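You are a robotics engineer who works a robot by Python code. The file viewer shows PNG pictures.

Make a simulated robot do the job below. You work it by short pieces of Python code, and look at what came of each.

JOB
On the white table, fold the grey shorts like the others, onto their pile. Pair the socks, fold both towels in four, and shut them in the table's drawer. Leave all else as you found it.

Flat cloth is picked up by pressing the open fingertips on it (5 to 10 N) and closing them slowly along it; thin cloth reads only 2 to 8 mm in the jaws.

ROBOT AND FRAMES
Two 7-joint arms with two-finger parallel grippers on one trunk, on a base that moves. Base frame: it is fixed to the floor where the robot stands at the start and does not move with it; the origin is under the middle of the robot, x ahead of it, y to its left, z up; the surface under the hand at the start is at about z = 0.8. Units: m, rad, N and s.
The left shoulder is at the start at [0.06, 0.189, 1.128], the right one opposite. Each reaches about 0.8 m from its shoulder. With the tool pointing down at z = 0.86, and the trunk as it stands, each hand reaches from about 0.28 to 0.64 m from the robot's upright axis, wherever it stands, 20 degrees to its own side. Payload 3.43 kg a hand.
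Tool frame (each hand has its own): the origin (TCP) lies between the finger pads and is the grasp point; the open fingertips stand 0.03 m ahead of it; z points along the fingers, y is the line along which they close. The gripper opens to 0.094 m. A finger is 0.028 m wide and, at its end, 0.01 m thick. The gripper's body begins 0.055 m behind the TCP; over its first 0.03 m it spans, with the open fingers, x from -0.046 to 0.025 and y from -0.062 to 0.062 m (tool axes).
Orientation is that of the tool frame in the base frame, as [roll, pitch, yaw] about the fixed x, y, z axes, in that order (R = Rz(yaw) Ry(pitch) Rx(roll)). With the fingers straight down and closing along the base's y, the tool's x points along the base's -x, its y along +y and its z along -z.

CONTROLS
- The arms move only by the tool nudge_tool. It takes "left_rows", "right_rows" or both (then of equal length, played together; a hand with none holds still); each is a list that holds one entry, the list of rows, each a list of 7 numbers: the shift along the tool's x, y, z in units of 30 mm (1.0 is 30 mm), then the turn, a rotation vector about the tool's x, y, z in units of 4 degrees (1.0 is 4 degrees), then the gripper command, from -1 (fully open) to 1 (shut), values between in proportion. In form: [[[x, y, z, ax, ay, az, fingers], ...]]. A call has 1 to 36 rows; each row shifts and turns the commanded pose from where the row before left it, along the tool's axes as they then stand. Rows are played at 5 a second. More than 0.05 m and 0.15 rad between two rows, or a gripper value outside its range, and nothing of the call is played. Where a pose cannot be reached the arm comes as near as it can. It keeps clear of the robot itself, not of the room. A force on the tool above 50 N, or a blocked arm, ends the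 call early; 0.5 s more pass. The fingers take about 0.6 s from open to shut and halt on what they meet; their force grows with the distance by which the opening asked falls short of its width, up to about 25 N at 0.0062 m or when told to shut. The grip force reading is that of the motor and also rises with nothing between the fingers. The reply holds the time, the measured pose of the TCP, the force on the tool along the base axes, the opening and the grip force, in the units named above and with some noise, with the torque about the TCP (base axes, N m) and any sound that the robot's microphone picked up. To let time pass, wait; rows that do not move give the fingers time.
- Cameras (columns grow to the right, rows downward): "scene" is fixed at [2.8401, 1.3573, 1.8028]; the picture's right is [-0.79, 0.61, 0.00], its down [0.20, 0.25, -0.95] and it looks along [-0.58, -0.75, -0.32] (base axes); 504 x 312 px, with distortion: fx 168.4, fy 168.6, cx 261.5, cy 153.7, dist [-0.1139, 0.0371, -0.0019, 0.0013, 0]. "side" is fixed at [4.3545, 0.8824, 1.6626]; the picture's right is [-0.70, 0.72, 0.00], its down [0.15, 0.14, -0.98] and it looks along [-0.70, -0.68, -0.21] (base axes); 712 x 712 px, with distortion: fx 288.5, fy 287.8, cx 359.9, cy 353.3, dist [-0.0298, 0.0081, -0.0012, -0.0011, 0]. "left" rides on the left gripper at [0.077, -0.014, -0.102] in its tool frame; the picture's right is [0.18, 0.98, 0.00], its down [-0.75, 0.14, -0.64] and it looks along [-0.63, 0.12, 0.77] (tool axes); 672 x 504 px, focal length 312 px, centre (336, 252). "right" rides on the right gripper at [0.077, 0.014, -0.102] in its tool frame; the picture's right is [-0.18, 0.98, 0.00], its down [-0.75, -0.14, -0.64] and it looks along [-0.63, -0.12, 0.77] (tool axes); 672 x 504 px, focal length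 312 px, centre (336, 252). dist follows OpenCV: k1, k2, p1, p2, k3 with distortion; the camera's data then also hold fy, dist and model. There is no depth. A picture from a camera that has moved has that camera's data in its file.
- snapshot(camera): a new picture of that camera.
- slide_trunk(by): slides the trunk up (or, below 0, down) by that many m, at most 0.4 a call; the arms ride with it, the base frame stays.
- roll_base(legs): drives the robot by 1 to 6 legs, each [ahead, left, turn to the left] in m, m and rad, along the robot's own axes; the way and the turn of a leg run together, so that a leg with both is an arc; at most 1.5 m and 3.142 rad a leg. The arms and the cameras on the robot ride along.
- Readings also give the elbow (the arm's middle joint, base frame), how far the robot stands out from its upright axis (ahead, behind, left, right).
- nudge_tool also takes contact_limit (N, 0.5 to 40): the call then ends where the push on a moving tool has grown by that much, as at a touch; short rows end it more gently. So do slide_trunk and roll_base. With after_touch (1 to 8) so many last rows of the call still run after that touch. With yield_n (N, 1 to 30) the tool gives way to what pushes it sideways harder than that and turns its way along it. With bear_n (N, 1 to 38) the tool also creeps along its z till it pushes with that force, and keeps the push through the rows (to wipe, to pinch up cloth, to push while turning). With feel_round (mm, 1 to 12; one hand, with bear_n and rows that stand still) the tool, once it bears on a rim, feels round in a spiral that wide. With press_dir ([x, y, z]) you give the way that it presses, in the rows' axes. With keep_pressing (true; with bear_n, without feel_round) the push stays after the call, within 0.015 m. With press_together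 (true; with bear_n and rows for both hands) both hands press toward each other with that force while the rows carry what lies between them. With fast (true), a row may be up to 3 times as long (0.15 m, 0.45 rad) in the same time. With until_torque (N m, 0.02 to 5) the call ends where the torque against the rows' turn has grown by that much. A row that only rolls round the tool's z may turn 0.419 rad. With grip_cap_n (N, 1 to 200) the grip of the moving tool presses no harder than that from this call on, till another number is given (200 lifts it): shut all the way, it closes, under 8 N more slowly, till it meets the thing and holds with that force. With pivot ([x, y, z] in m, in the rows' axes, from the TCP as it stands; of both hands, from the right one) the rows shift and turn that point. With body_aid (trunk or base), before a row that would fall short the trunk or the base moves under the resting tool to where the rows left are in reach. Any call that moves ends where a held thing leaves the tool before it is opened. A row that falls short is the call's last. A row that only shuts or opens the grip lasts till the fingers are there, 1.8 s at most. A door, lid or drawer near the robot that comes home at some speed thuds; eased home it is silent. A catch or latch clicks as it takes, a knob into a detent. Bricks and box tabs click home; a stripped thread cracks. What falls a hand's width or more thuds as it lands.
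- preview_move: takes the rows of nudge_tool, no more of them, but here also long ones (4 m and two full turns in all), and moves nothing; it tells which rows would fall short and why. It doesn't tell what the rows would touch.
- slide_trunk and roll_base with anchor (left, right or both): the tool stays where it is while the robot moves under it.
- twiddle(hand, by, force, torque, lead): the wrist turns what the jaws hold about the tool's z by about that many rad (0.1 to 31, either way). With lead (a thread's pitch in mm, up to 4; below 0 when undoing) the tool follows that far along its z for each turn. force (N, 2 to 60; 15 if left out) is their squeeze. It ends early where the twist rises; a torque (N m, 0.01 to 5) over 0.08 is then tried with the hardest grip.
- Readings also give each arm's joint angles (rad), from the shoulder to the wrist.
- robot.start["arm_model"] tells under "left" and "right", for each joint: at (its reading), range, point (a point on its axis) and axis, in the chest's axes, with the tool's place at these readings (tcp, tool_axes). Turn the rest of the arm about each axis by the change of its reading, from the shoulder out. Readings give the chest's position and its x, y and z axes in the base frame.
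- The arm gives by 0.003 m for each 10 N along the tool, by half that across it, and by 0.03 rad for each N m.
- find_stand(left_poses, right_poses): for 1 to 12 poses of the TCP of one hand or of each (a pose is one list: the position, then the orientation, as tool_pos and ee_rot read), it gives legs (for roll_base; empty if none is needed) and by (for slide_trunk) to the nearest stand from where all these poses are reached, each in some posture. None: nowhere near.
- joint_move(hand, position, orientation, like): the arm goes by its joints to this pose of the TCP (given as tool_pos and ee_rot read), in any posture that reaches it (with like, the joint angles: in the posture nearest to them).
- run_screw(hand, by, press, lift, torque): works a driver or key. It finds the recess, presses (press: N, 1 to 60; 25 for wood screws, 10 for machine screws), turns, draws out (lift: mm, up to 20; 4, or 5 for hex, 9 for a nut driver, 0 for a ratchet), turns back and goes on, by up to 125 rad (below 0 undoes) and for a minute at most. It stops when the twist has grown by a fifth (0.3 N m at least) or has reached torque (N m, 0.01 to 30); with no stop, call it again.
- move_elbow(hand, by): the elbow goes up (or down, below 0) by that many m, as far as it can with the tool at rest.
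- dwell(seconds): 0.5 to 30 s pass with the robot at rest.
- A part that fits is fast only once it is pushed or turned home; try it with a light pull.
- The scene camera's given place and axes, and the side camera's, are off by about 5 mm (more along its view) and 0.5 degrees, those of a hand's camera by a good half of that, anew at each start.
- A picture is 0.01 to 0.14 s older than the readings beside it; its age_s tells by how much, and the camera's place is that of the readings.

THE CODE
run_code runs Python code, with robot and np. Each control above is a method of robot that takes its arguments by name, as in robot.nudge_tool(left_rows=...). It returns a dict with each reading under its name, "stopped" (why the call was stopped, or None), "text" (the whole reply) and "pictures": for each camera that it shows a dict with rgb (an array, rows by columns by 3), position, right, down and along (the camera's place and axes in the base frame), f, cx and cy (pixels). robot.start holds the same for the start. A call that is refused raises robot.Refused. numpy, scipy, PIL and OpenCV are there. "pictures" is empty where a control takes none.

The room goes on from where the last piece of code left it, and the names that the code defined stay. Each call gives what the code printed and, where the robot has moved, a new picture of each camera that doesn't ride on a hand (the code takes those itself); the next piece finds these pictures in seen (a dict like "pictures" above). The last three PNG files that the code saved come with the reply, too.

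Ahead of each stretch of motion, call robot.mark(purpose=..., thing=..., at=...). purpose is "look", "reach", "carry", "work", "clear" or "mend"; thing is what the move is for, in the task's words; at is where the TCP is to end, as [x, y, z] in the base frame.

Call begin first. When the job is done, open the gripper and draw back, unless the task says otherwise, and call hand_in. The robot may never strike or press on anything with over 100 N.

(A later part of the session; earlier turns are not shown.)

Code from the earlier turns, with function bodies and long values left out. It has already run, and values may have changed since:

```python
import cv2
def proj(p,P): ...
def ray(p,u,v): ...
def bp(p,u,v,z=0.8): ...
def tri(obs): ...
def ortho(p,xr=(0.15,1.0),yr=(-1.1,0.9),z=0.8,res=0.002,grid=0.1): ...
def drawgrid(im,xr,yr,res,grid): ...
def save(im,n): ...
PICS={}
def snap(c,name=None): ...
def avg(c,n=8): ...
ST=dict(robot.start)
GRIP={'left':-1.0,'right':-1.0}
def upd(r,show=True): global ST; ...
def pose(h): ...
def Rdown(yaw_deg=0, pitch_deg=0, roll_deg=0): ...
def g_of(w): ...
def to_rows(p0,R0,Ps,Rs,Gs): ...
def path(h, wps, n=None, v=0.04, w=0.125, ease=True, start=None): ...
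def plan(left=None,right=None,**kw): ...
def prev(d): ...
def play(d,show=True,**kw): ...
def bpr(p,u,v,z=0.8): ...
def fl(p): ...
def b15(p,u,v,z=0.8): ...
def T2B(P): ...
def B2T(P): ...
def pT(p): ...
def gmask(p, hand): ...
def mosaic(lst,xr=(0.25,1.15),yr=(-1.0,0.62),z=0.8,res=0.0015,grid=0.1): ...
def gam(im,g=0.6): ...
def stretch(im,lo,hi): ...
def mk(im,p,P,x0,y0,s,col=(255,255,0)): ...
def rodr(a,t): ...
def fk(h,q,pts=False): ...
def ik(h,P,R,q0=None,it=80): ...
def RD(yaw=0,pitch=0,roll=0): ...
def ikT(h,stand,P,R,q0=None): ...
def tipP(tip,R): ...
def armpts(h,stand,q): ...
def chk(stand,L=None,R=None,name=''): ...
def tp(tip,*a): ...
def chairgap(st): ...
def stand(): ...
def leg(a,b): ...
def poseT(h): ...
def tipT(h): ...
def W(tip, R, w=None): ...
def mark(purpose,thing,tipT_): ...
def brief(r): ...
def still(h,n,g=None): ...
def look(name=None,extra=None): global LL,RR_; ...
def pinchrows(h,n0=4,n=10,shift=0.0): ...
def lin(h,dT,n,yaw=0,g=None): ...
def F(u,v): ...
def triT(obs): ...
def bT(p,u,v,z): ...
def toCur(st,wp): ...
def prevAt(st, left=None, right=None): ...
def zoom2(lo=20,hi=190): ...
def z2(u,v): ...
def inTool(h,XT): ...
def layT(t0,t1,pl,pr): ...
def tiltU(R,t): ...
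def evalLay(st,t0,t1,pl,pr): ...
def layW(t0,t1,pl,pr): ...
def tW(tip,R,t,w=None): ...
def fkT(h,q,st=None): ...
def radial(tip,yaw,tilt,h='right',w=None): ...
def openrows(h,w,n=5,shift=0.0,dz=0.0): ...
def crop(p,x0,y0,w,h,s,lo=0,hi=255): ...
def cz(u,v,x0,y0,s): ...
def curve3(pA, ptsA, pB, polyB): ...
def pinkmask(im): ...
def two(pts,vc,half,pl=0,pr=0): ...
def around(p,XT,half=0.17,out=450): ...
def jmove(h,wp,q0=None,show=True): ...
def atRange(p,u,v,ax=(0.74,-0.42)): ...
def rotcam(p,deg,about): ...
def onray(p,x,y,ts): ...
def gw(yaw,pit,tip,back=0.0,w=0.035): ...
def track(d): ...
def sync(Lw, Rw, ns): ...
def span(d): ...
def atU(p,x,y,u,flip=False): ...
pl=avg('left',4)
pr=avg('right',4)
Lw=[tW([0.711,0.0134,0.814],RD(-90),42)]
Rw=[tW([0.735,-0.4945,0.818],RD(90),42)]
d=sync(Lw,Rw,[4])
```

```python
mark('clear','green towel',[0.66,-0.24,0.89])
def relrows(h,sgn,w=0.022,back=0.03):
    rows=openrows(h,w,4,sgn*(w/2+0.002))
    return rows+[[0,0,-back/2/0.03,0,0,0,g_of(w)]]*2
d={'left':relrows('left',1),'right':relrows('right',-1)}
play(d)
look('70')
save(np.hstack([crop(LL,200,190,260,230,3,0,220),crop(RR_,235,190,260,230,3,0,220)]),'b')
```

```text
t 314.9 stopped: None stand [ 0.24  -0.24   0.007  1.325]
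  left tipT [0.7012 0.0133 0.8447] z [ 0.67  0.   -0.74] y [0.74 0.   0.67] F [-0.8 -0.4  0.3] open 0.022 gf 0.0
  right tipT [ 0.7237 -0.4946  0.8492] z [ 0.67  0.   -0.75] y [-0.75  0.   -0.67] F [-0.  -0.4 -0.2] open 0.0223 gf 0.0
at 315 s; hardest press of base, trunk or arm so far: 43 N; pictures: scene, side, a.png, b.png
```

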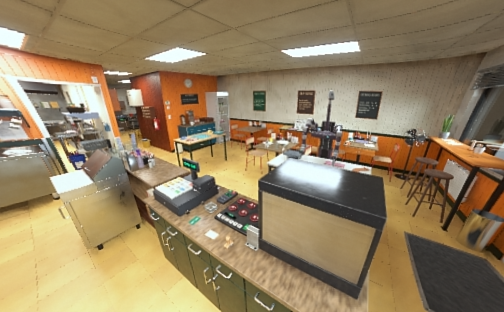

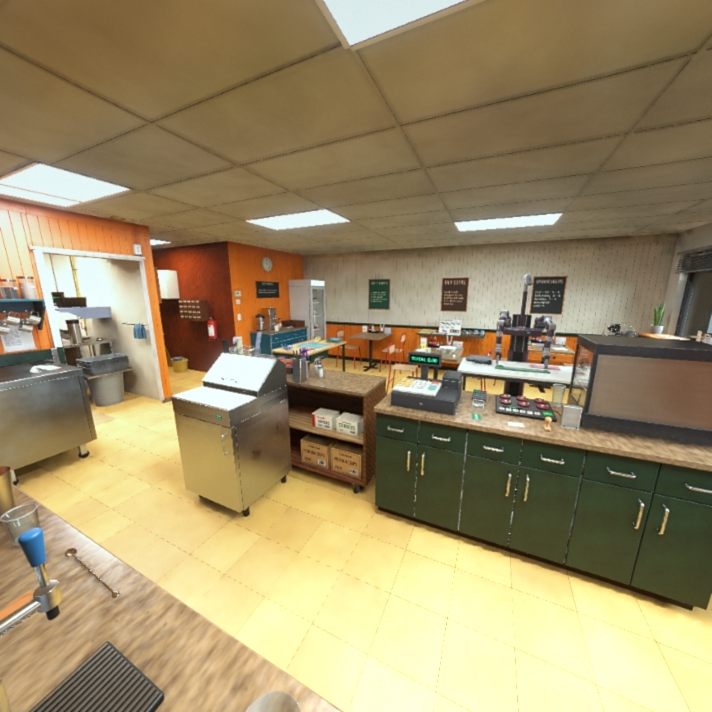

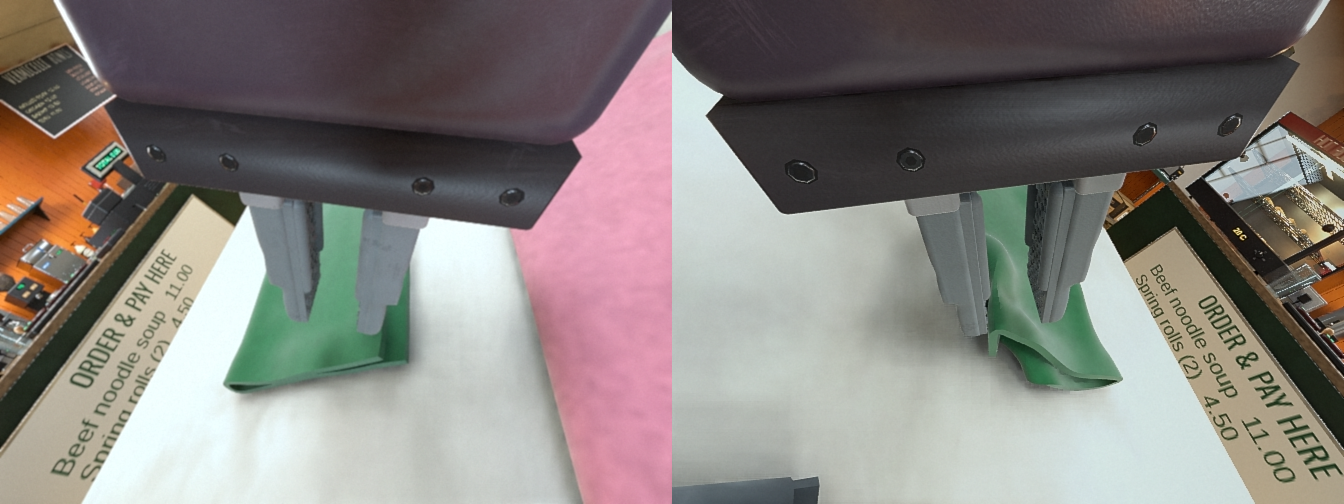

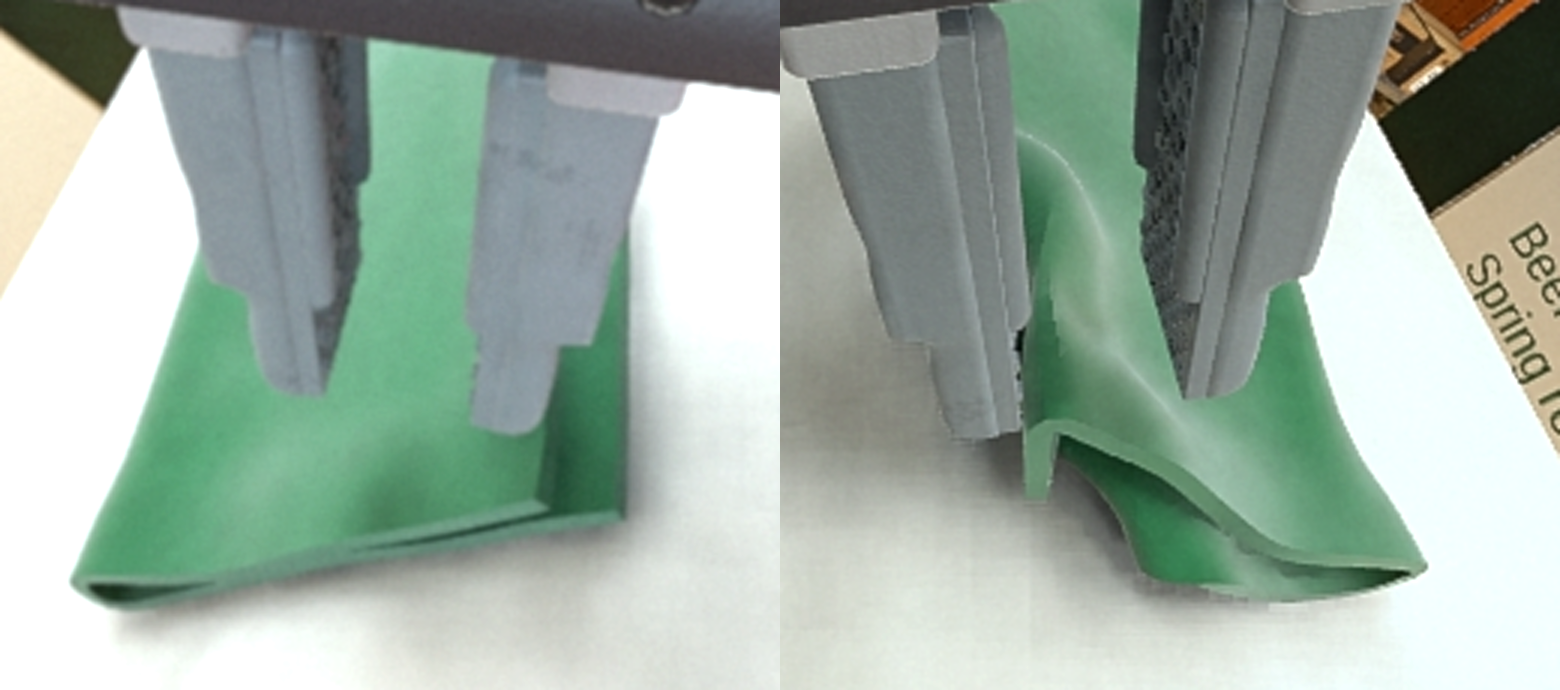

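```python
print({k:v for k,v in ST.items() if 'stand' in k or 'out' in k})
ps=avg('side',8); pc=avg('scene',8); PICS['S70']=ps; PICS['C70']=pc
def ovl(p,x0,y0,w,h,s,pts):
    im=cv2.resize(p['rgb'][y0:y0+h,x0:x0+w],None,fx=s,fy=s,interpolation=cv2.INTER_CUBIC).copy()
    for P in pts:
        q=proj(p,T2B(np.array(P,float))); c=(int((q[0]-x0+0.5)*s),int((q[1]-y0+0.5)*s))
        cv2.circle(im,c,3,(0,0,255),-1); cv2.putText(im,'%.1f,%.1f'%(P[0],P[1]),(c[0]+3,c[1]-3),0,0.4,(0,0,0),1)
    return im
pts=[(u,v,0) for u in(0,-0.5,-1.0,-1.5,-2.0) for v in(-1,-0.5,0,0.5)]
save(ovl(pc,280,110,140,100,10,pts),'a'); save(ovl(ps,460,320,140,100,10,pts),'b')
save(np.hstack([fl(PICS['L42']),fl(PICS['R42'])]),'c')
```

```text
{'stands out': [0.5, 0.25, 0.36, 0.36], "left joints allow a turn about the tool's z of": [1.222, -4.538], "right joints allow a turn about the tool's z of": [4.538, -1.396], 'right hand out of reach, approached as far as the arm can': 'row 1'}
at 315 s; hardest press of base, trunk or arm so far: 43 N; pictures: a.png, b.png, c.png
```

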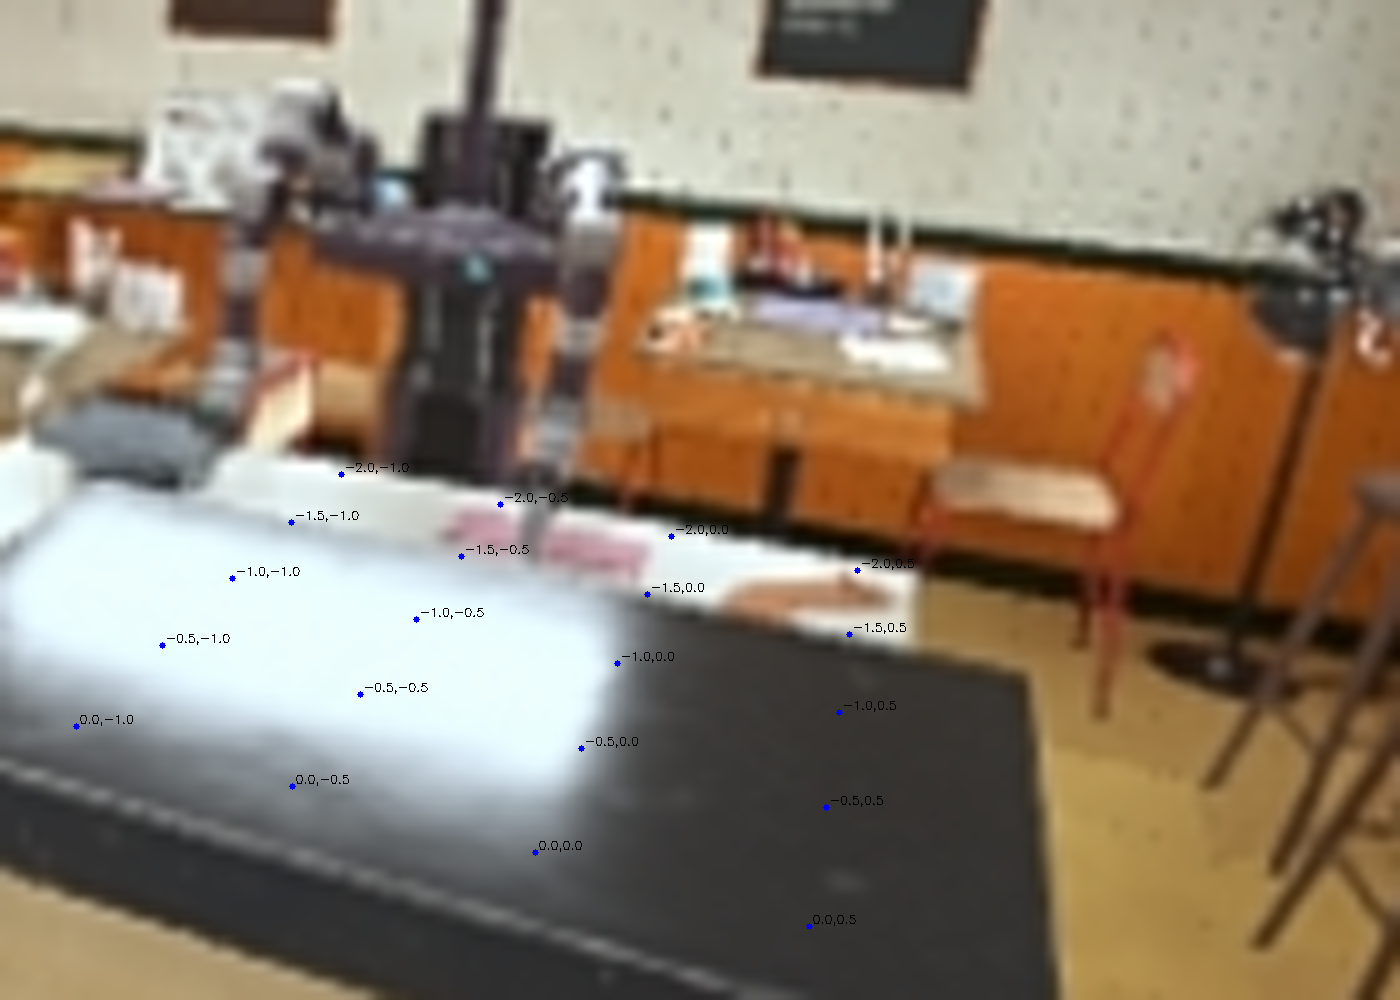

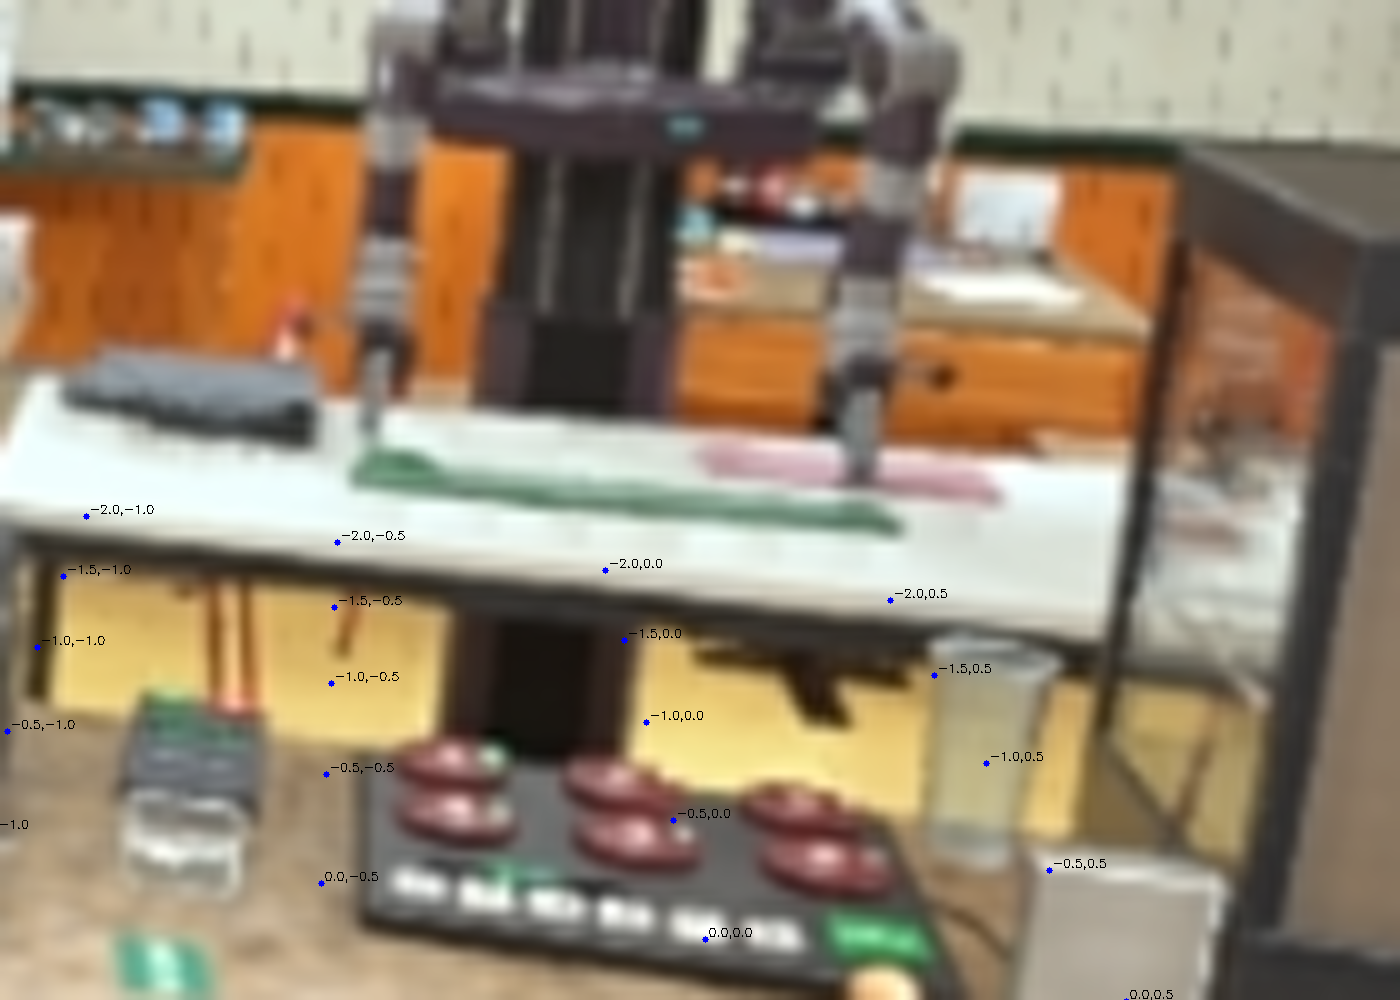

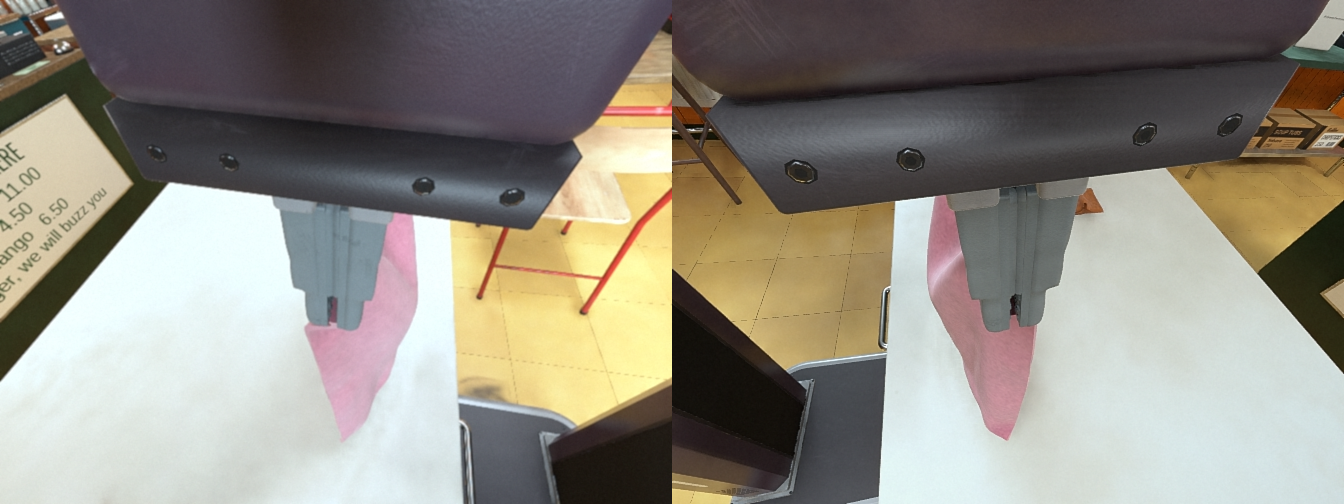

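```python
Lw=[tW([0.68,0.02,0.92],RD(-90),42,0.03),tW([0.66,0.06,1.06],RD(-90),42,0.04)]
best=None
for mid in ([W([0.73,-0.45,0.93],tiltU(RD(60),35),0.035)],[radial([0.74,-0.42,0.94],50,42,'right',0.035)],[radial([0.74,-0.42,0.94],50,42,'right',0.035),radial([0.77,-0.33,0.99],20,22,'right',0.045)]):
    Rw=mid+[W([0.775,-0.24,1.03],RD(0,0),0.05)]
    d=plan(left=Lw,right=Rw,v=0.035,w=0.11); r=prev(d)
    if 'every row' in r['text'] and best is None: best=d
print(ST['right_joint angles'])
```

```text
17 rows; right hand would fall short: row 14, 15, 16, 17 (row 14: joint 5 at its end (1 is at the shoulder); short by 0.003 m and 0.017 rad; another posture of the arm reaches the last pose; with body_aid the robot looks for a place from which the rows are in reach)
18 rows; right hand would fall short: row 16, 17, 18 (row 16: joint 5 at its end (1 is at the shoulder); short by 0.012 m and 0.07 rad; another posture of the arm reaches the last pose; with body_aid the robot looks for a place from which the rows are in reach)
19 rows; right hand would fall short: row 16, 17, 18, 19 (row 16: joint 5 at its end (1 is at the shoulder); short by 0.019 m and 0.105 rad; another posture of the arm reaches the last pose; with body_aid the robot looks for a place from which the rows are in reach)
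[0.243, 0.988, 1.164, 1.009, -0.244, -0.75, -1.571]
at 315 s; hardest press of base, trunk or arm so far: 43 N; pictures: scene, side
```

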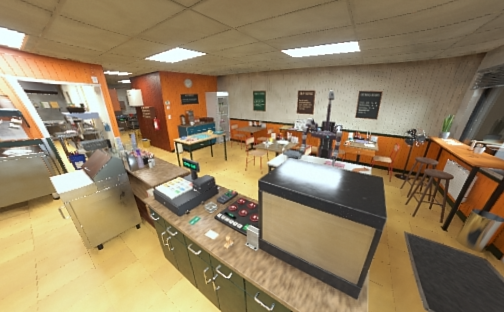

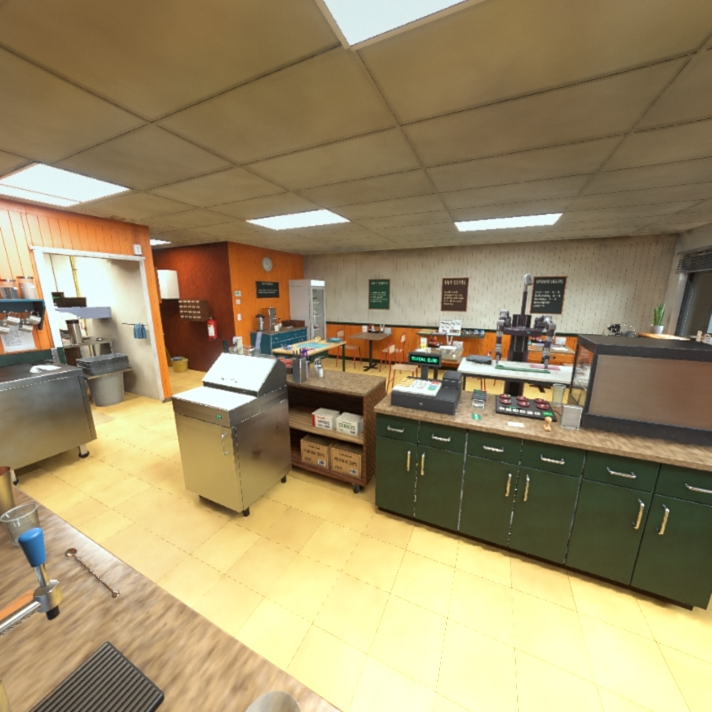

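```python
Rw=[tW([0.725,-0.46,0.94],RD(75),36,0.05)]
d=plan(left=Lw,right=Rw,v=0.04,w=0.11); r=prev(d)
mark('reach','green towel',[0.785,-0.24,0.81])
play(d); look('71a')
for zc in(1.325,1.25): chk((0.24,-0.24,0,zc),None,(tipP([0.785,-0.24,0.805],RD(0)),RD(0)))
chk((0.24,-0.24,0,1.325),None,(tipP([0.765,-0.24,0.99],RD(0)),RD(0)))
r=jmove('right',W([0.765,-0.24,0.99],RD(0,0)))
look('71')
```

```text
7 rows; every row is in reach
t 317.2 stopped: None stand [ 0.24  -0.24   0.007  1.331]
  left tipT [0.6597 0.06   1.0595] z [ 0.67 -0.   -0.74] y [ 0.74 -0.    0.67] F [-0.7 -0.2  0.4] open 0.039 gf 0.1
  right tipT [ 0.7251 -0.4592  0.9401] z [ 0.59 -0.   -0.81] y [-0.78  0.26 -0.57] F [ 0.  -0.5 -0.2] open 0.0503 gf 0.0
 r err 0.001 q [-0.4  2.1 -0.2  0.3 -0.   0.9  0.4] 
 r err 0.000 q [-0.4  1.5  0.1  0.8 -0.   0.7  0.4] 
 r err 0.000 q [-0.4  1.1  0.2  1.1 -0.   0.7  0.4] 
like [-0.39  1.11  0.19  1.15 -0.    0.69  0.39] 0.0
t 319.9 stopped: None stand [ 0.24  -0.239  0.007  1.331]
  left tipT [0.6601 0.0602 1.0597] z [ 0.67 -0.   -0.74] y [ 0.74 -0.    0.67] F [-0.7 -0.3  0.2] open 0.039 gf 0.1
  right tipT [ 0.7644 -0.2397  0.9899] z [-0.  0. -1.] y [0. 1. 0.] F [ 0.3 -0.4  0.1] open 0.0503 gf 0.0
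[-0.384, 0.965, 0.525, 0.901, 0.005, 0.75, 0.38]
at 320 s; hardest press of base, trunk or arm so far: 43 N; pictures: scene, side, a.png
```

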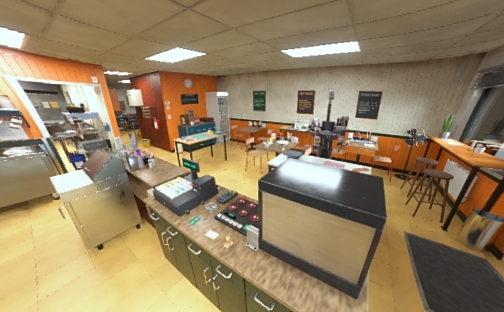

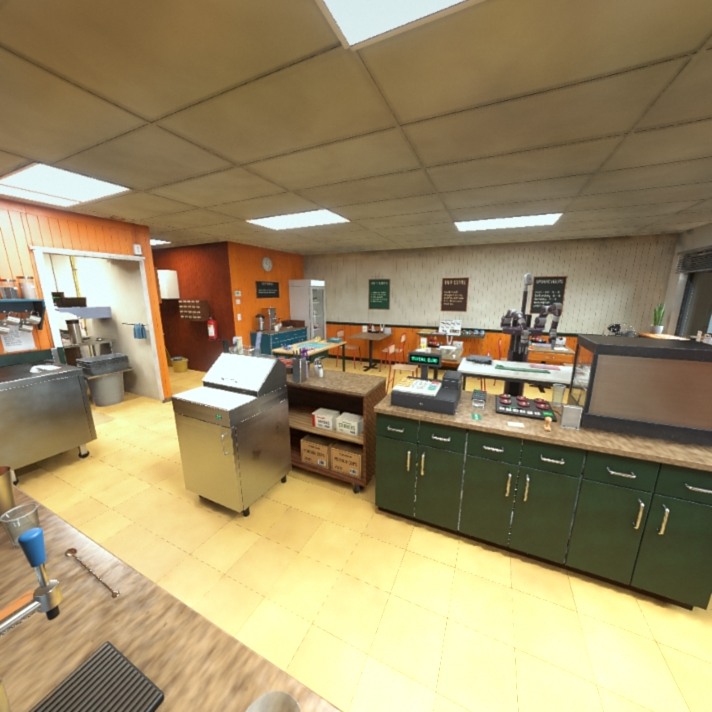

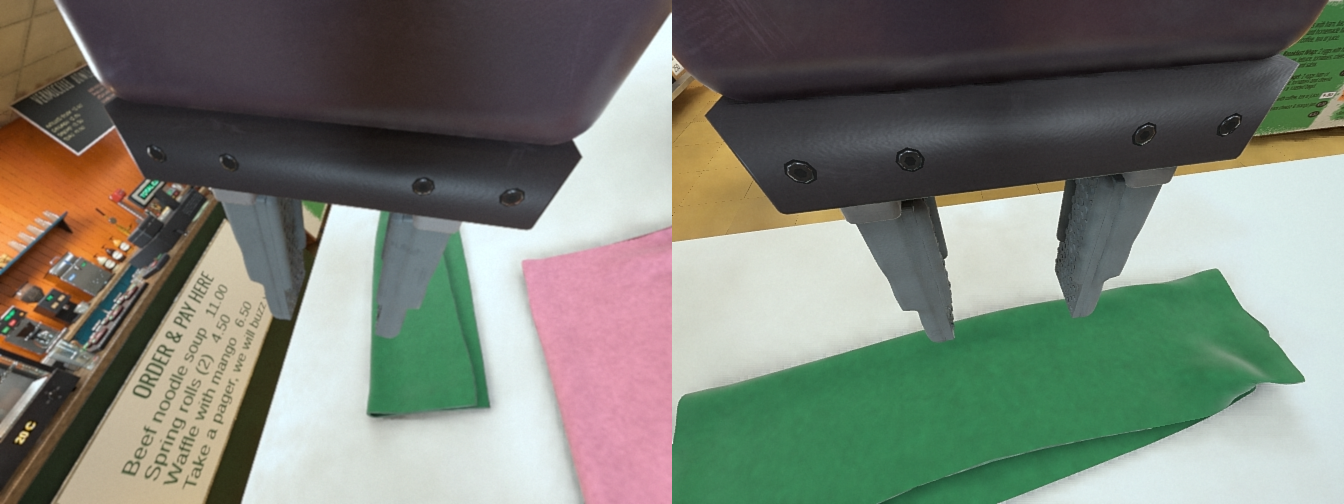

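```python
pr=avg('right',4); pl=avg('left',4); PICS['R71b']=pr; PICS['L71b']=pl
save(np.vstack([ortho(pT(pr),(0.64,0.92),(-0.58,0.10),0.808,0.0005,0.05),ortho(pT(pl),(0.64,0.92),(-0.58,0.10),0.808,0.0005,0.05)]),'b')
save(crop(pr,470,250,200,190,6,0,230),'c')
```

```text
at 320 s; hardest press of base, trunk or arm so far: 43 N; pictures: b.png, c.png
```

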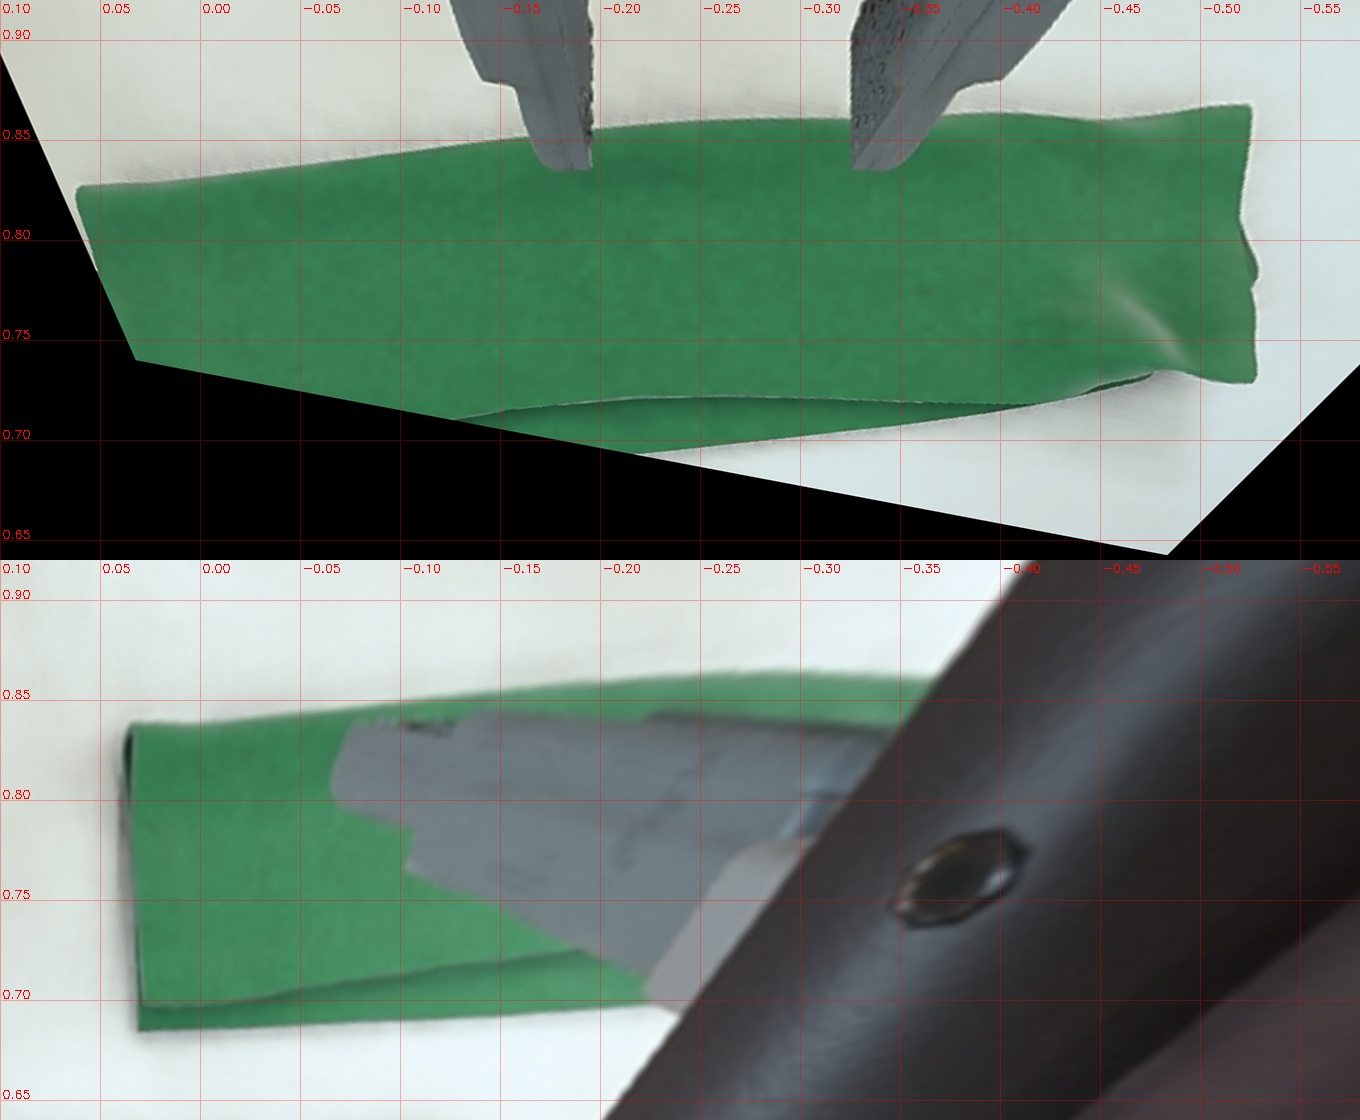

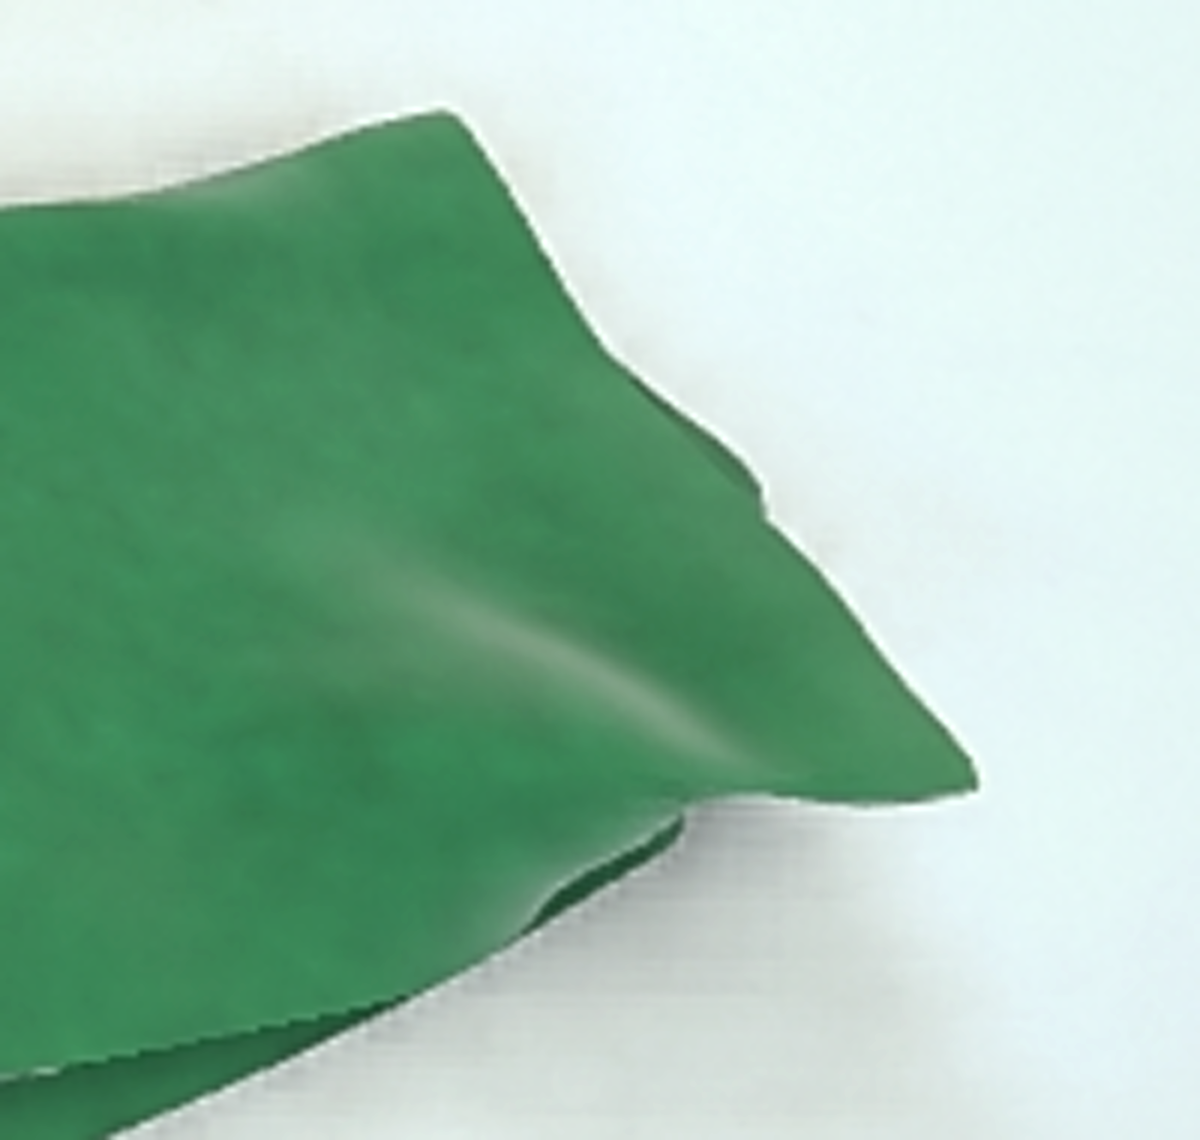

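```python
mark('reach','green towel',[0.785,-0.2405,0.805])
upd(robot.slide_trunk(by=-0.10),False)
d=plan(right=[W([0.785,-0.2405,0.816],RD(3,0),0.056)],v=0.03); r=prev(d)
if 'every row' in r['text']:
    play(d); print(ST['right_joint angles'])
    look('72a')
    if ST['right_joint angles'][1]<1.8:
        r=play({'right':pinchrows('right',4,10)},bear_n=7)
look('72')
```

```text
4 rows; every row is in reach
t 323.0 stopped: None stand [ 0.24  -0.239  0.007  1.232]
  left tipT [0.6599 0.0605 0.9596] z [ 0.67 -0.   -0.74] y [ 0.74 -0.    0.67] F [-0.8 -0.4  0.1] open 0.039 gf 0.0
  right tipT [ 0.7848 -0.2404  0.815 ] z [ 0. -0. -1.] y [-0.05  1.   -0.  ] F [-0.  -0.6  0.2] open 0.0552 gf 0.1
[-0.37, 1.293, 0.405, 0.668, -0.003, 0.771, 0.321]
t 326.9 stopped: None stand [ 0.24  -0.239  0.002  1.232]
  left tipT [0.6597 0.0604 0.9596] z [ 0.67 -0.   -0.74] y [ 0.74 -0.    0.67] F [-0.6 -0.3  0.2] open 0.039 gf 0.0
  right tipT [ 0.7861 -0.2397  0.8083] z [ 0.01 -0.   -1.  ] y [-0.05  1.   -0.  ] F [0.9 0.3 6.8] open 0.0118 gf 24.7
at 327 s; hardest press of base, trunk or arm so far: 43 N; pictures: scene, side, a.png
```

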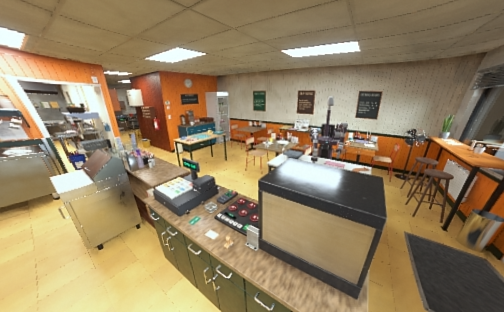

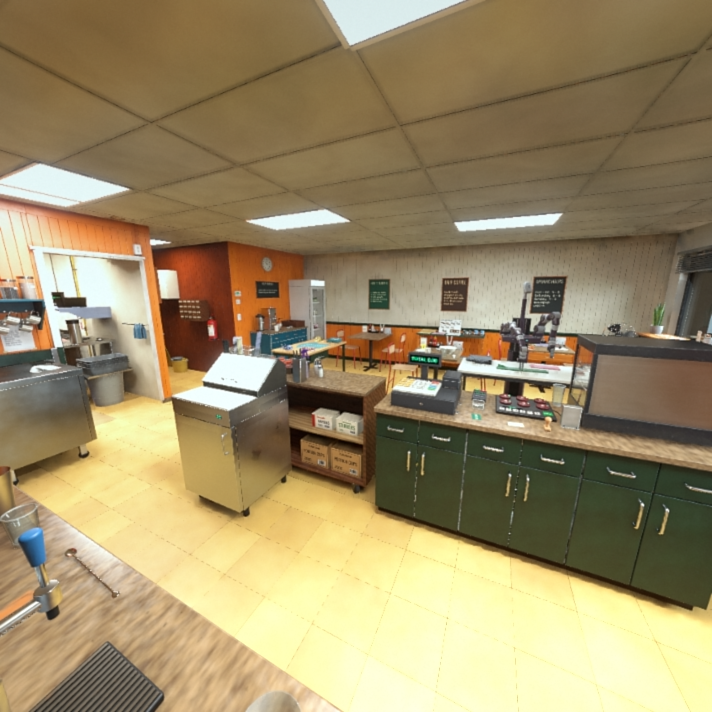

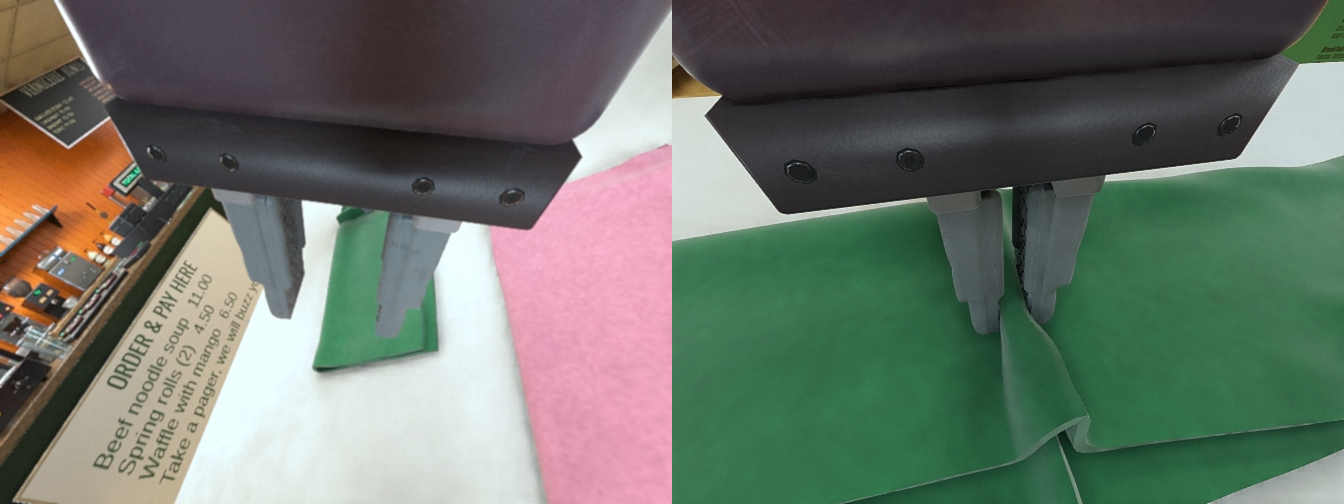

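```python
opt=None
for end in ([0.785,-0.24,1.11,0],[0.77,-0.24,1.115,0],[0.76,-0.24,1.115,0],[0.77,-0.24,1.115,8]):
    d=plan(right=[W([0.785,-0.24,0.93],RD(3,0)),W([0.782,-0.24,1.05],RD(3,0)),W(end[:3],RD(3,end[3]))],v=0.02); r=prev(d)
    if 'every row' in r['text']: opt=d;break
print(GRIP)
```

```text
17 rows; right hand would fall short: row 13, 14, 15, 16, 17 (row 13: joint 6 at its end (1 is at the shoulder); short by 0.01 m and 0.0 rad; the last pose is in reach with the trunk moved by 0.1 m; with body_aid the robot looks for a place from which the rows are in reach)
17 rows; right hand would fall short: row 13, 14, 15, 16, 17 (row 13: joint 3, 6 at its end (1 is at the shoulder); short by 0.011 m and 0.017 rad; the last pose is in reach with the trunk moved by 0.1 m; with body_aid the robot looks for a place from which the rows are in reach)
17 rows; right hand would fall short: row 13, 14, 15, 16 (row 13: joint 6 at its end (1 is at the shoulder); short by 0.017 m and 0.0 rad; the last pose is in reach with the trunk moved by 0.05 m; with body_aid the robot looks for a place from which the rows are in reach)
17 rows; right hand would fall short: row 13 (row 13: joint 3, 6 at its end (1 is at the shoulder); short by 0.011 m and 0.017 rad; another posture of the arm reaches the last pose; with body_aid the robot looks for a place from which the rows are in reach)
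{'left': 0.14893617021276595, 'right': 1.0}
at 327 s; hardest press of base, trunk or arm so far: 43 N; pictures: scene, side
```

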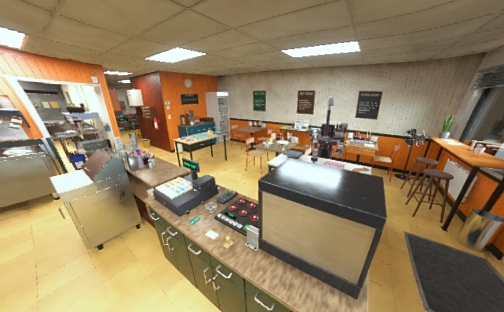

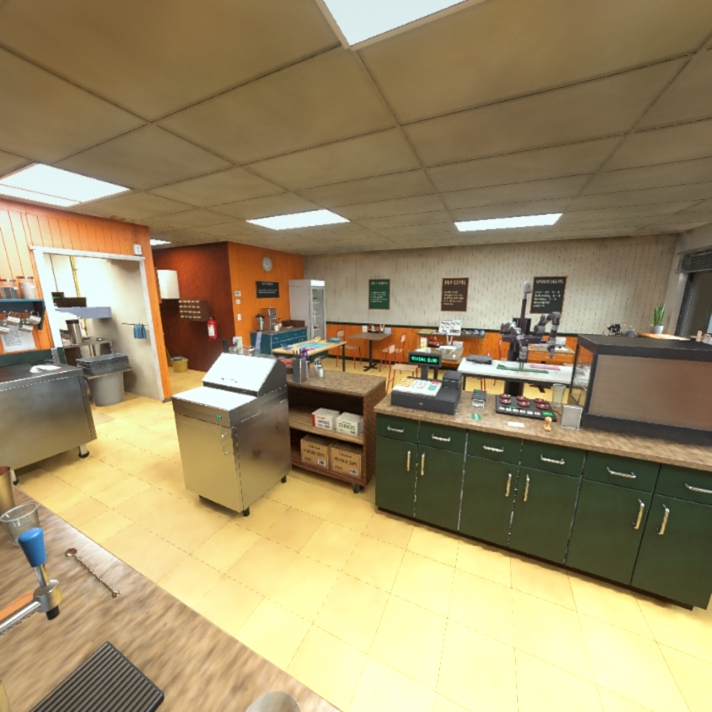

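```python
mark('work','green towel',[0.785,-0.24,1.115])
d=plan(right=[W([0.785,-0.24,1.02],RD(3,0))],v=0.02); r=prev(d)
play(d,False); look('73a')
upd(robot.slide_trunk(by=0.095))
look('73')
save(np.hstack([fl(PICS['L73a']),fl(PICS['R73a'])]),'b')
ps=avg('side',4); pc=avg('scene',4)
save(np.hstack([cv2.resize(ps['rgb'][320:400,480:560],None,fx=10,fy=10,interpolation=cv2.INTER_CUBIC),cv2.resize(pc['rgb'][115:179,285:349],None,fx=12.5,fy=12.5,interpolation=cv2.INTER_CUBIC)]),'c')
```

```text
12 rows; every row is in reach
t 332.1 stopped: None stand [ 0.241 -0.239  0.007  1.331]
  left tipT [0.6605 0.0609 1.0541] z [ 0.67 -0.   -0.74] y [ 0.74 -0.    0.67] F [-0.8 -0.5  0.2] open 0.039 gf 0.0
  right tipT [ 0.7857 -0.2407  1.1108] z [-0.01 -0.   -1.  ] y [-0.05  1.   -0.  ] F [ 0.3 -0.4 -0.8] open 0.0116 gf 24.9
at 334 s; hardest press of base, trunk or arm so far: 43 N; pictures: scene, side, a.png, b.png, c.png
```

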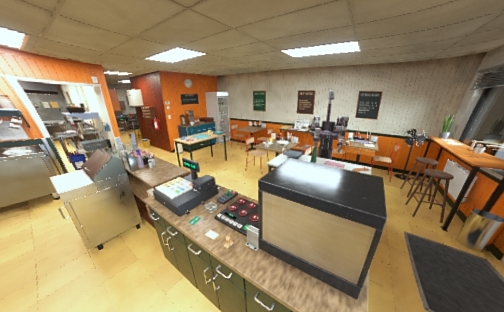

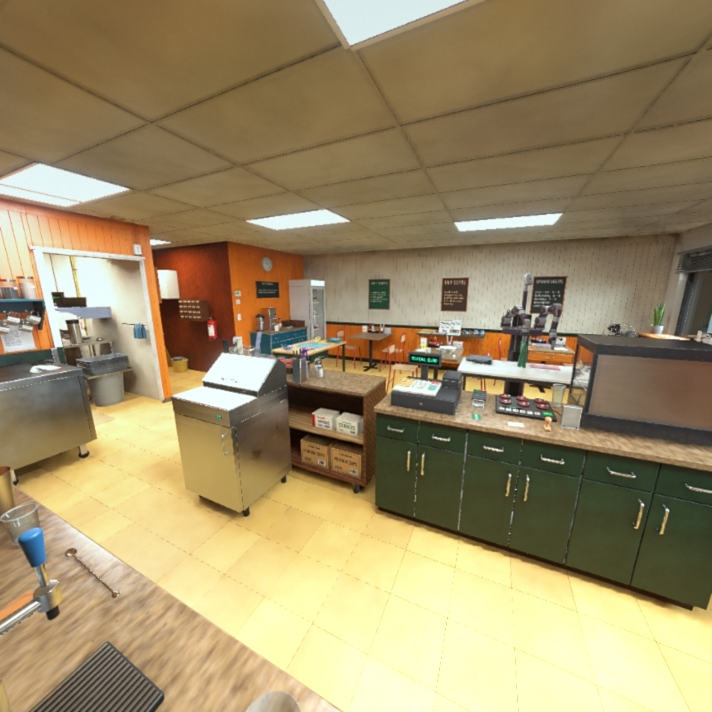

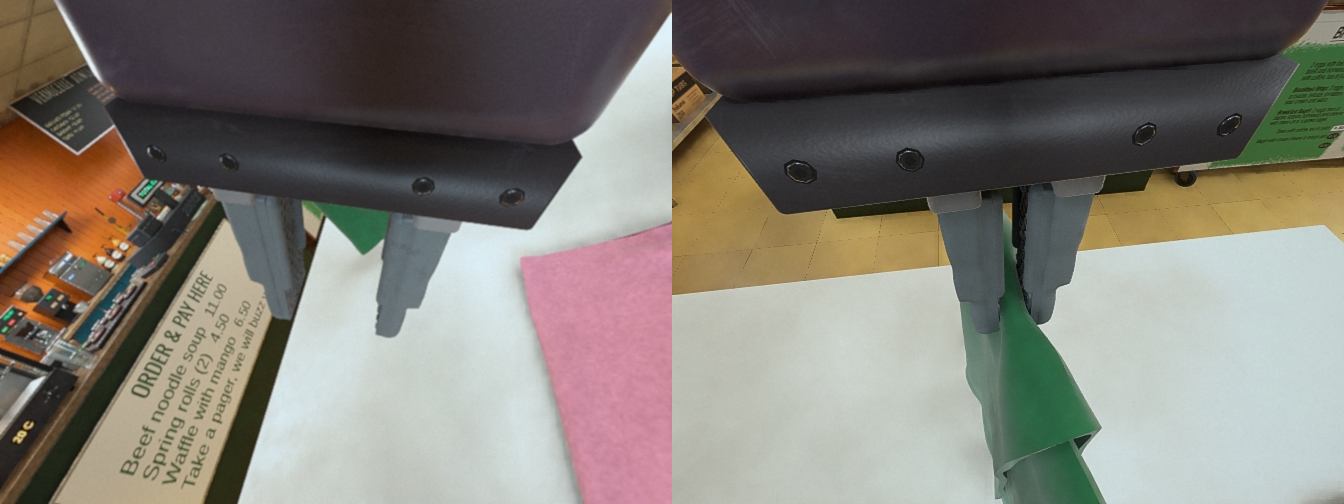

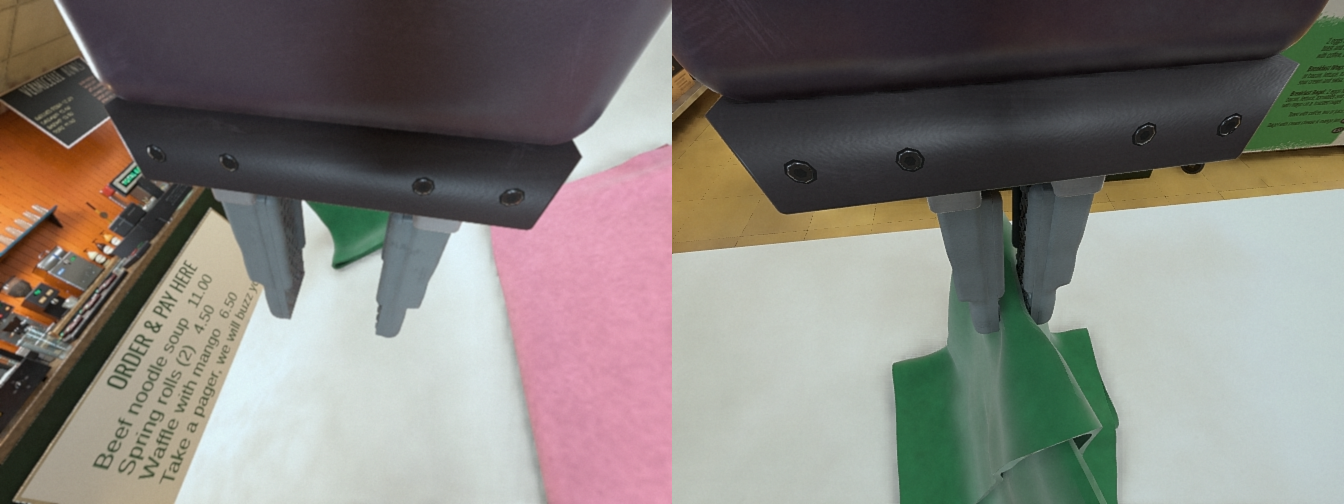

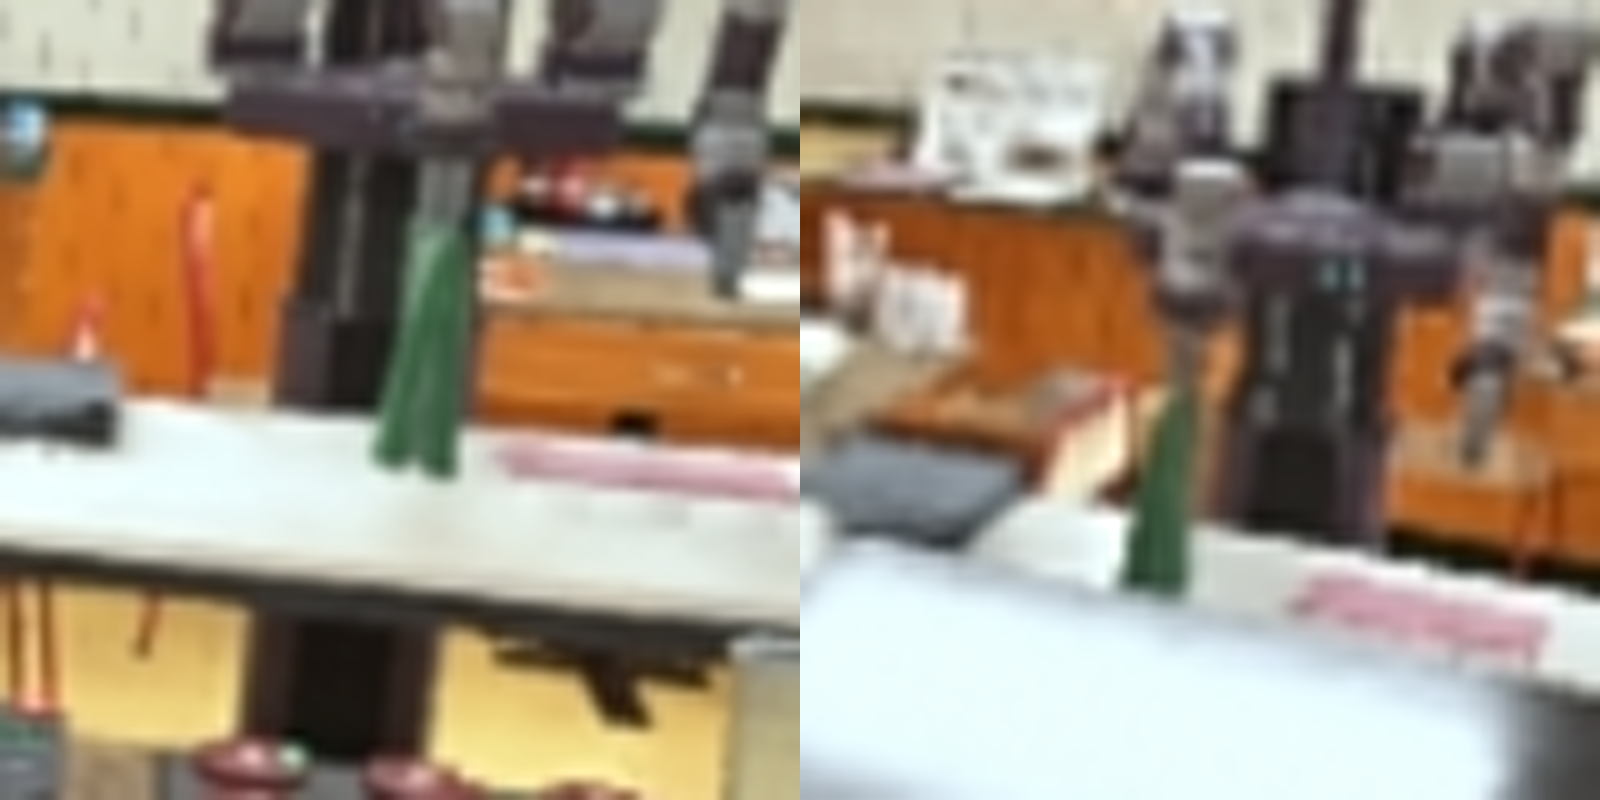

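```python
mark('reach','drawer',[0.32,0.15,0.71])
r=upd(robot.roll_base(legs=[leg(stand(),(-0.18,-0.04,0))]))
look('74')
```

```text
t 337.7 stopped: None stand [-0.179 -0.039 -0.349  1.331]
  left tipT [0.2432 0.2585 1.0546] z [ 0.67 -0.01 -0.74] y [ 0.74 -0.    0.67] F [-0.8 -0.2  0.2] open 0.039 gf 0.2
  right tipT [ 0.3664 -0.0441  1.1119] z [-0. -0. -1.] y [-0.05  1.   -0.  ] F [ 0.3 -0.6 -0.7] open 0.0116 gf 24.4
at 338 s; hardest press of base, trunk or arm so far: 43 N; pictures: scene, side, a.png
```

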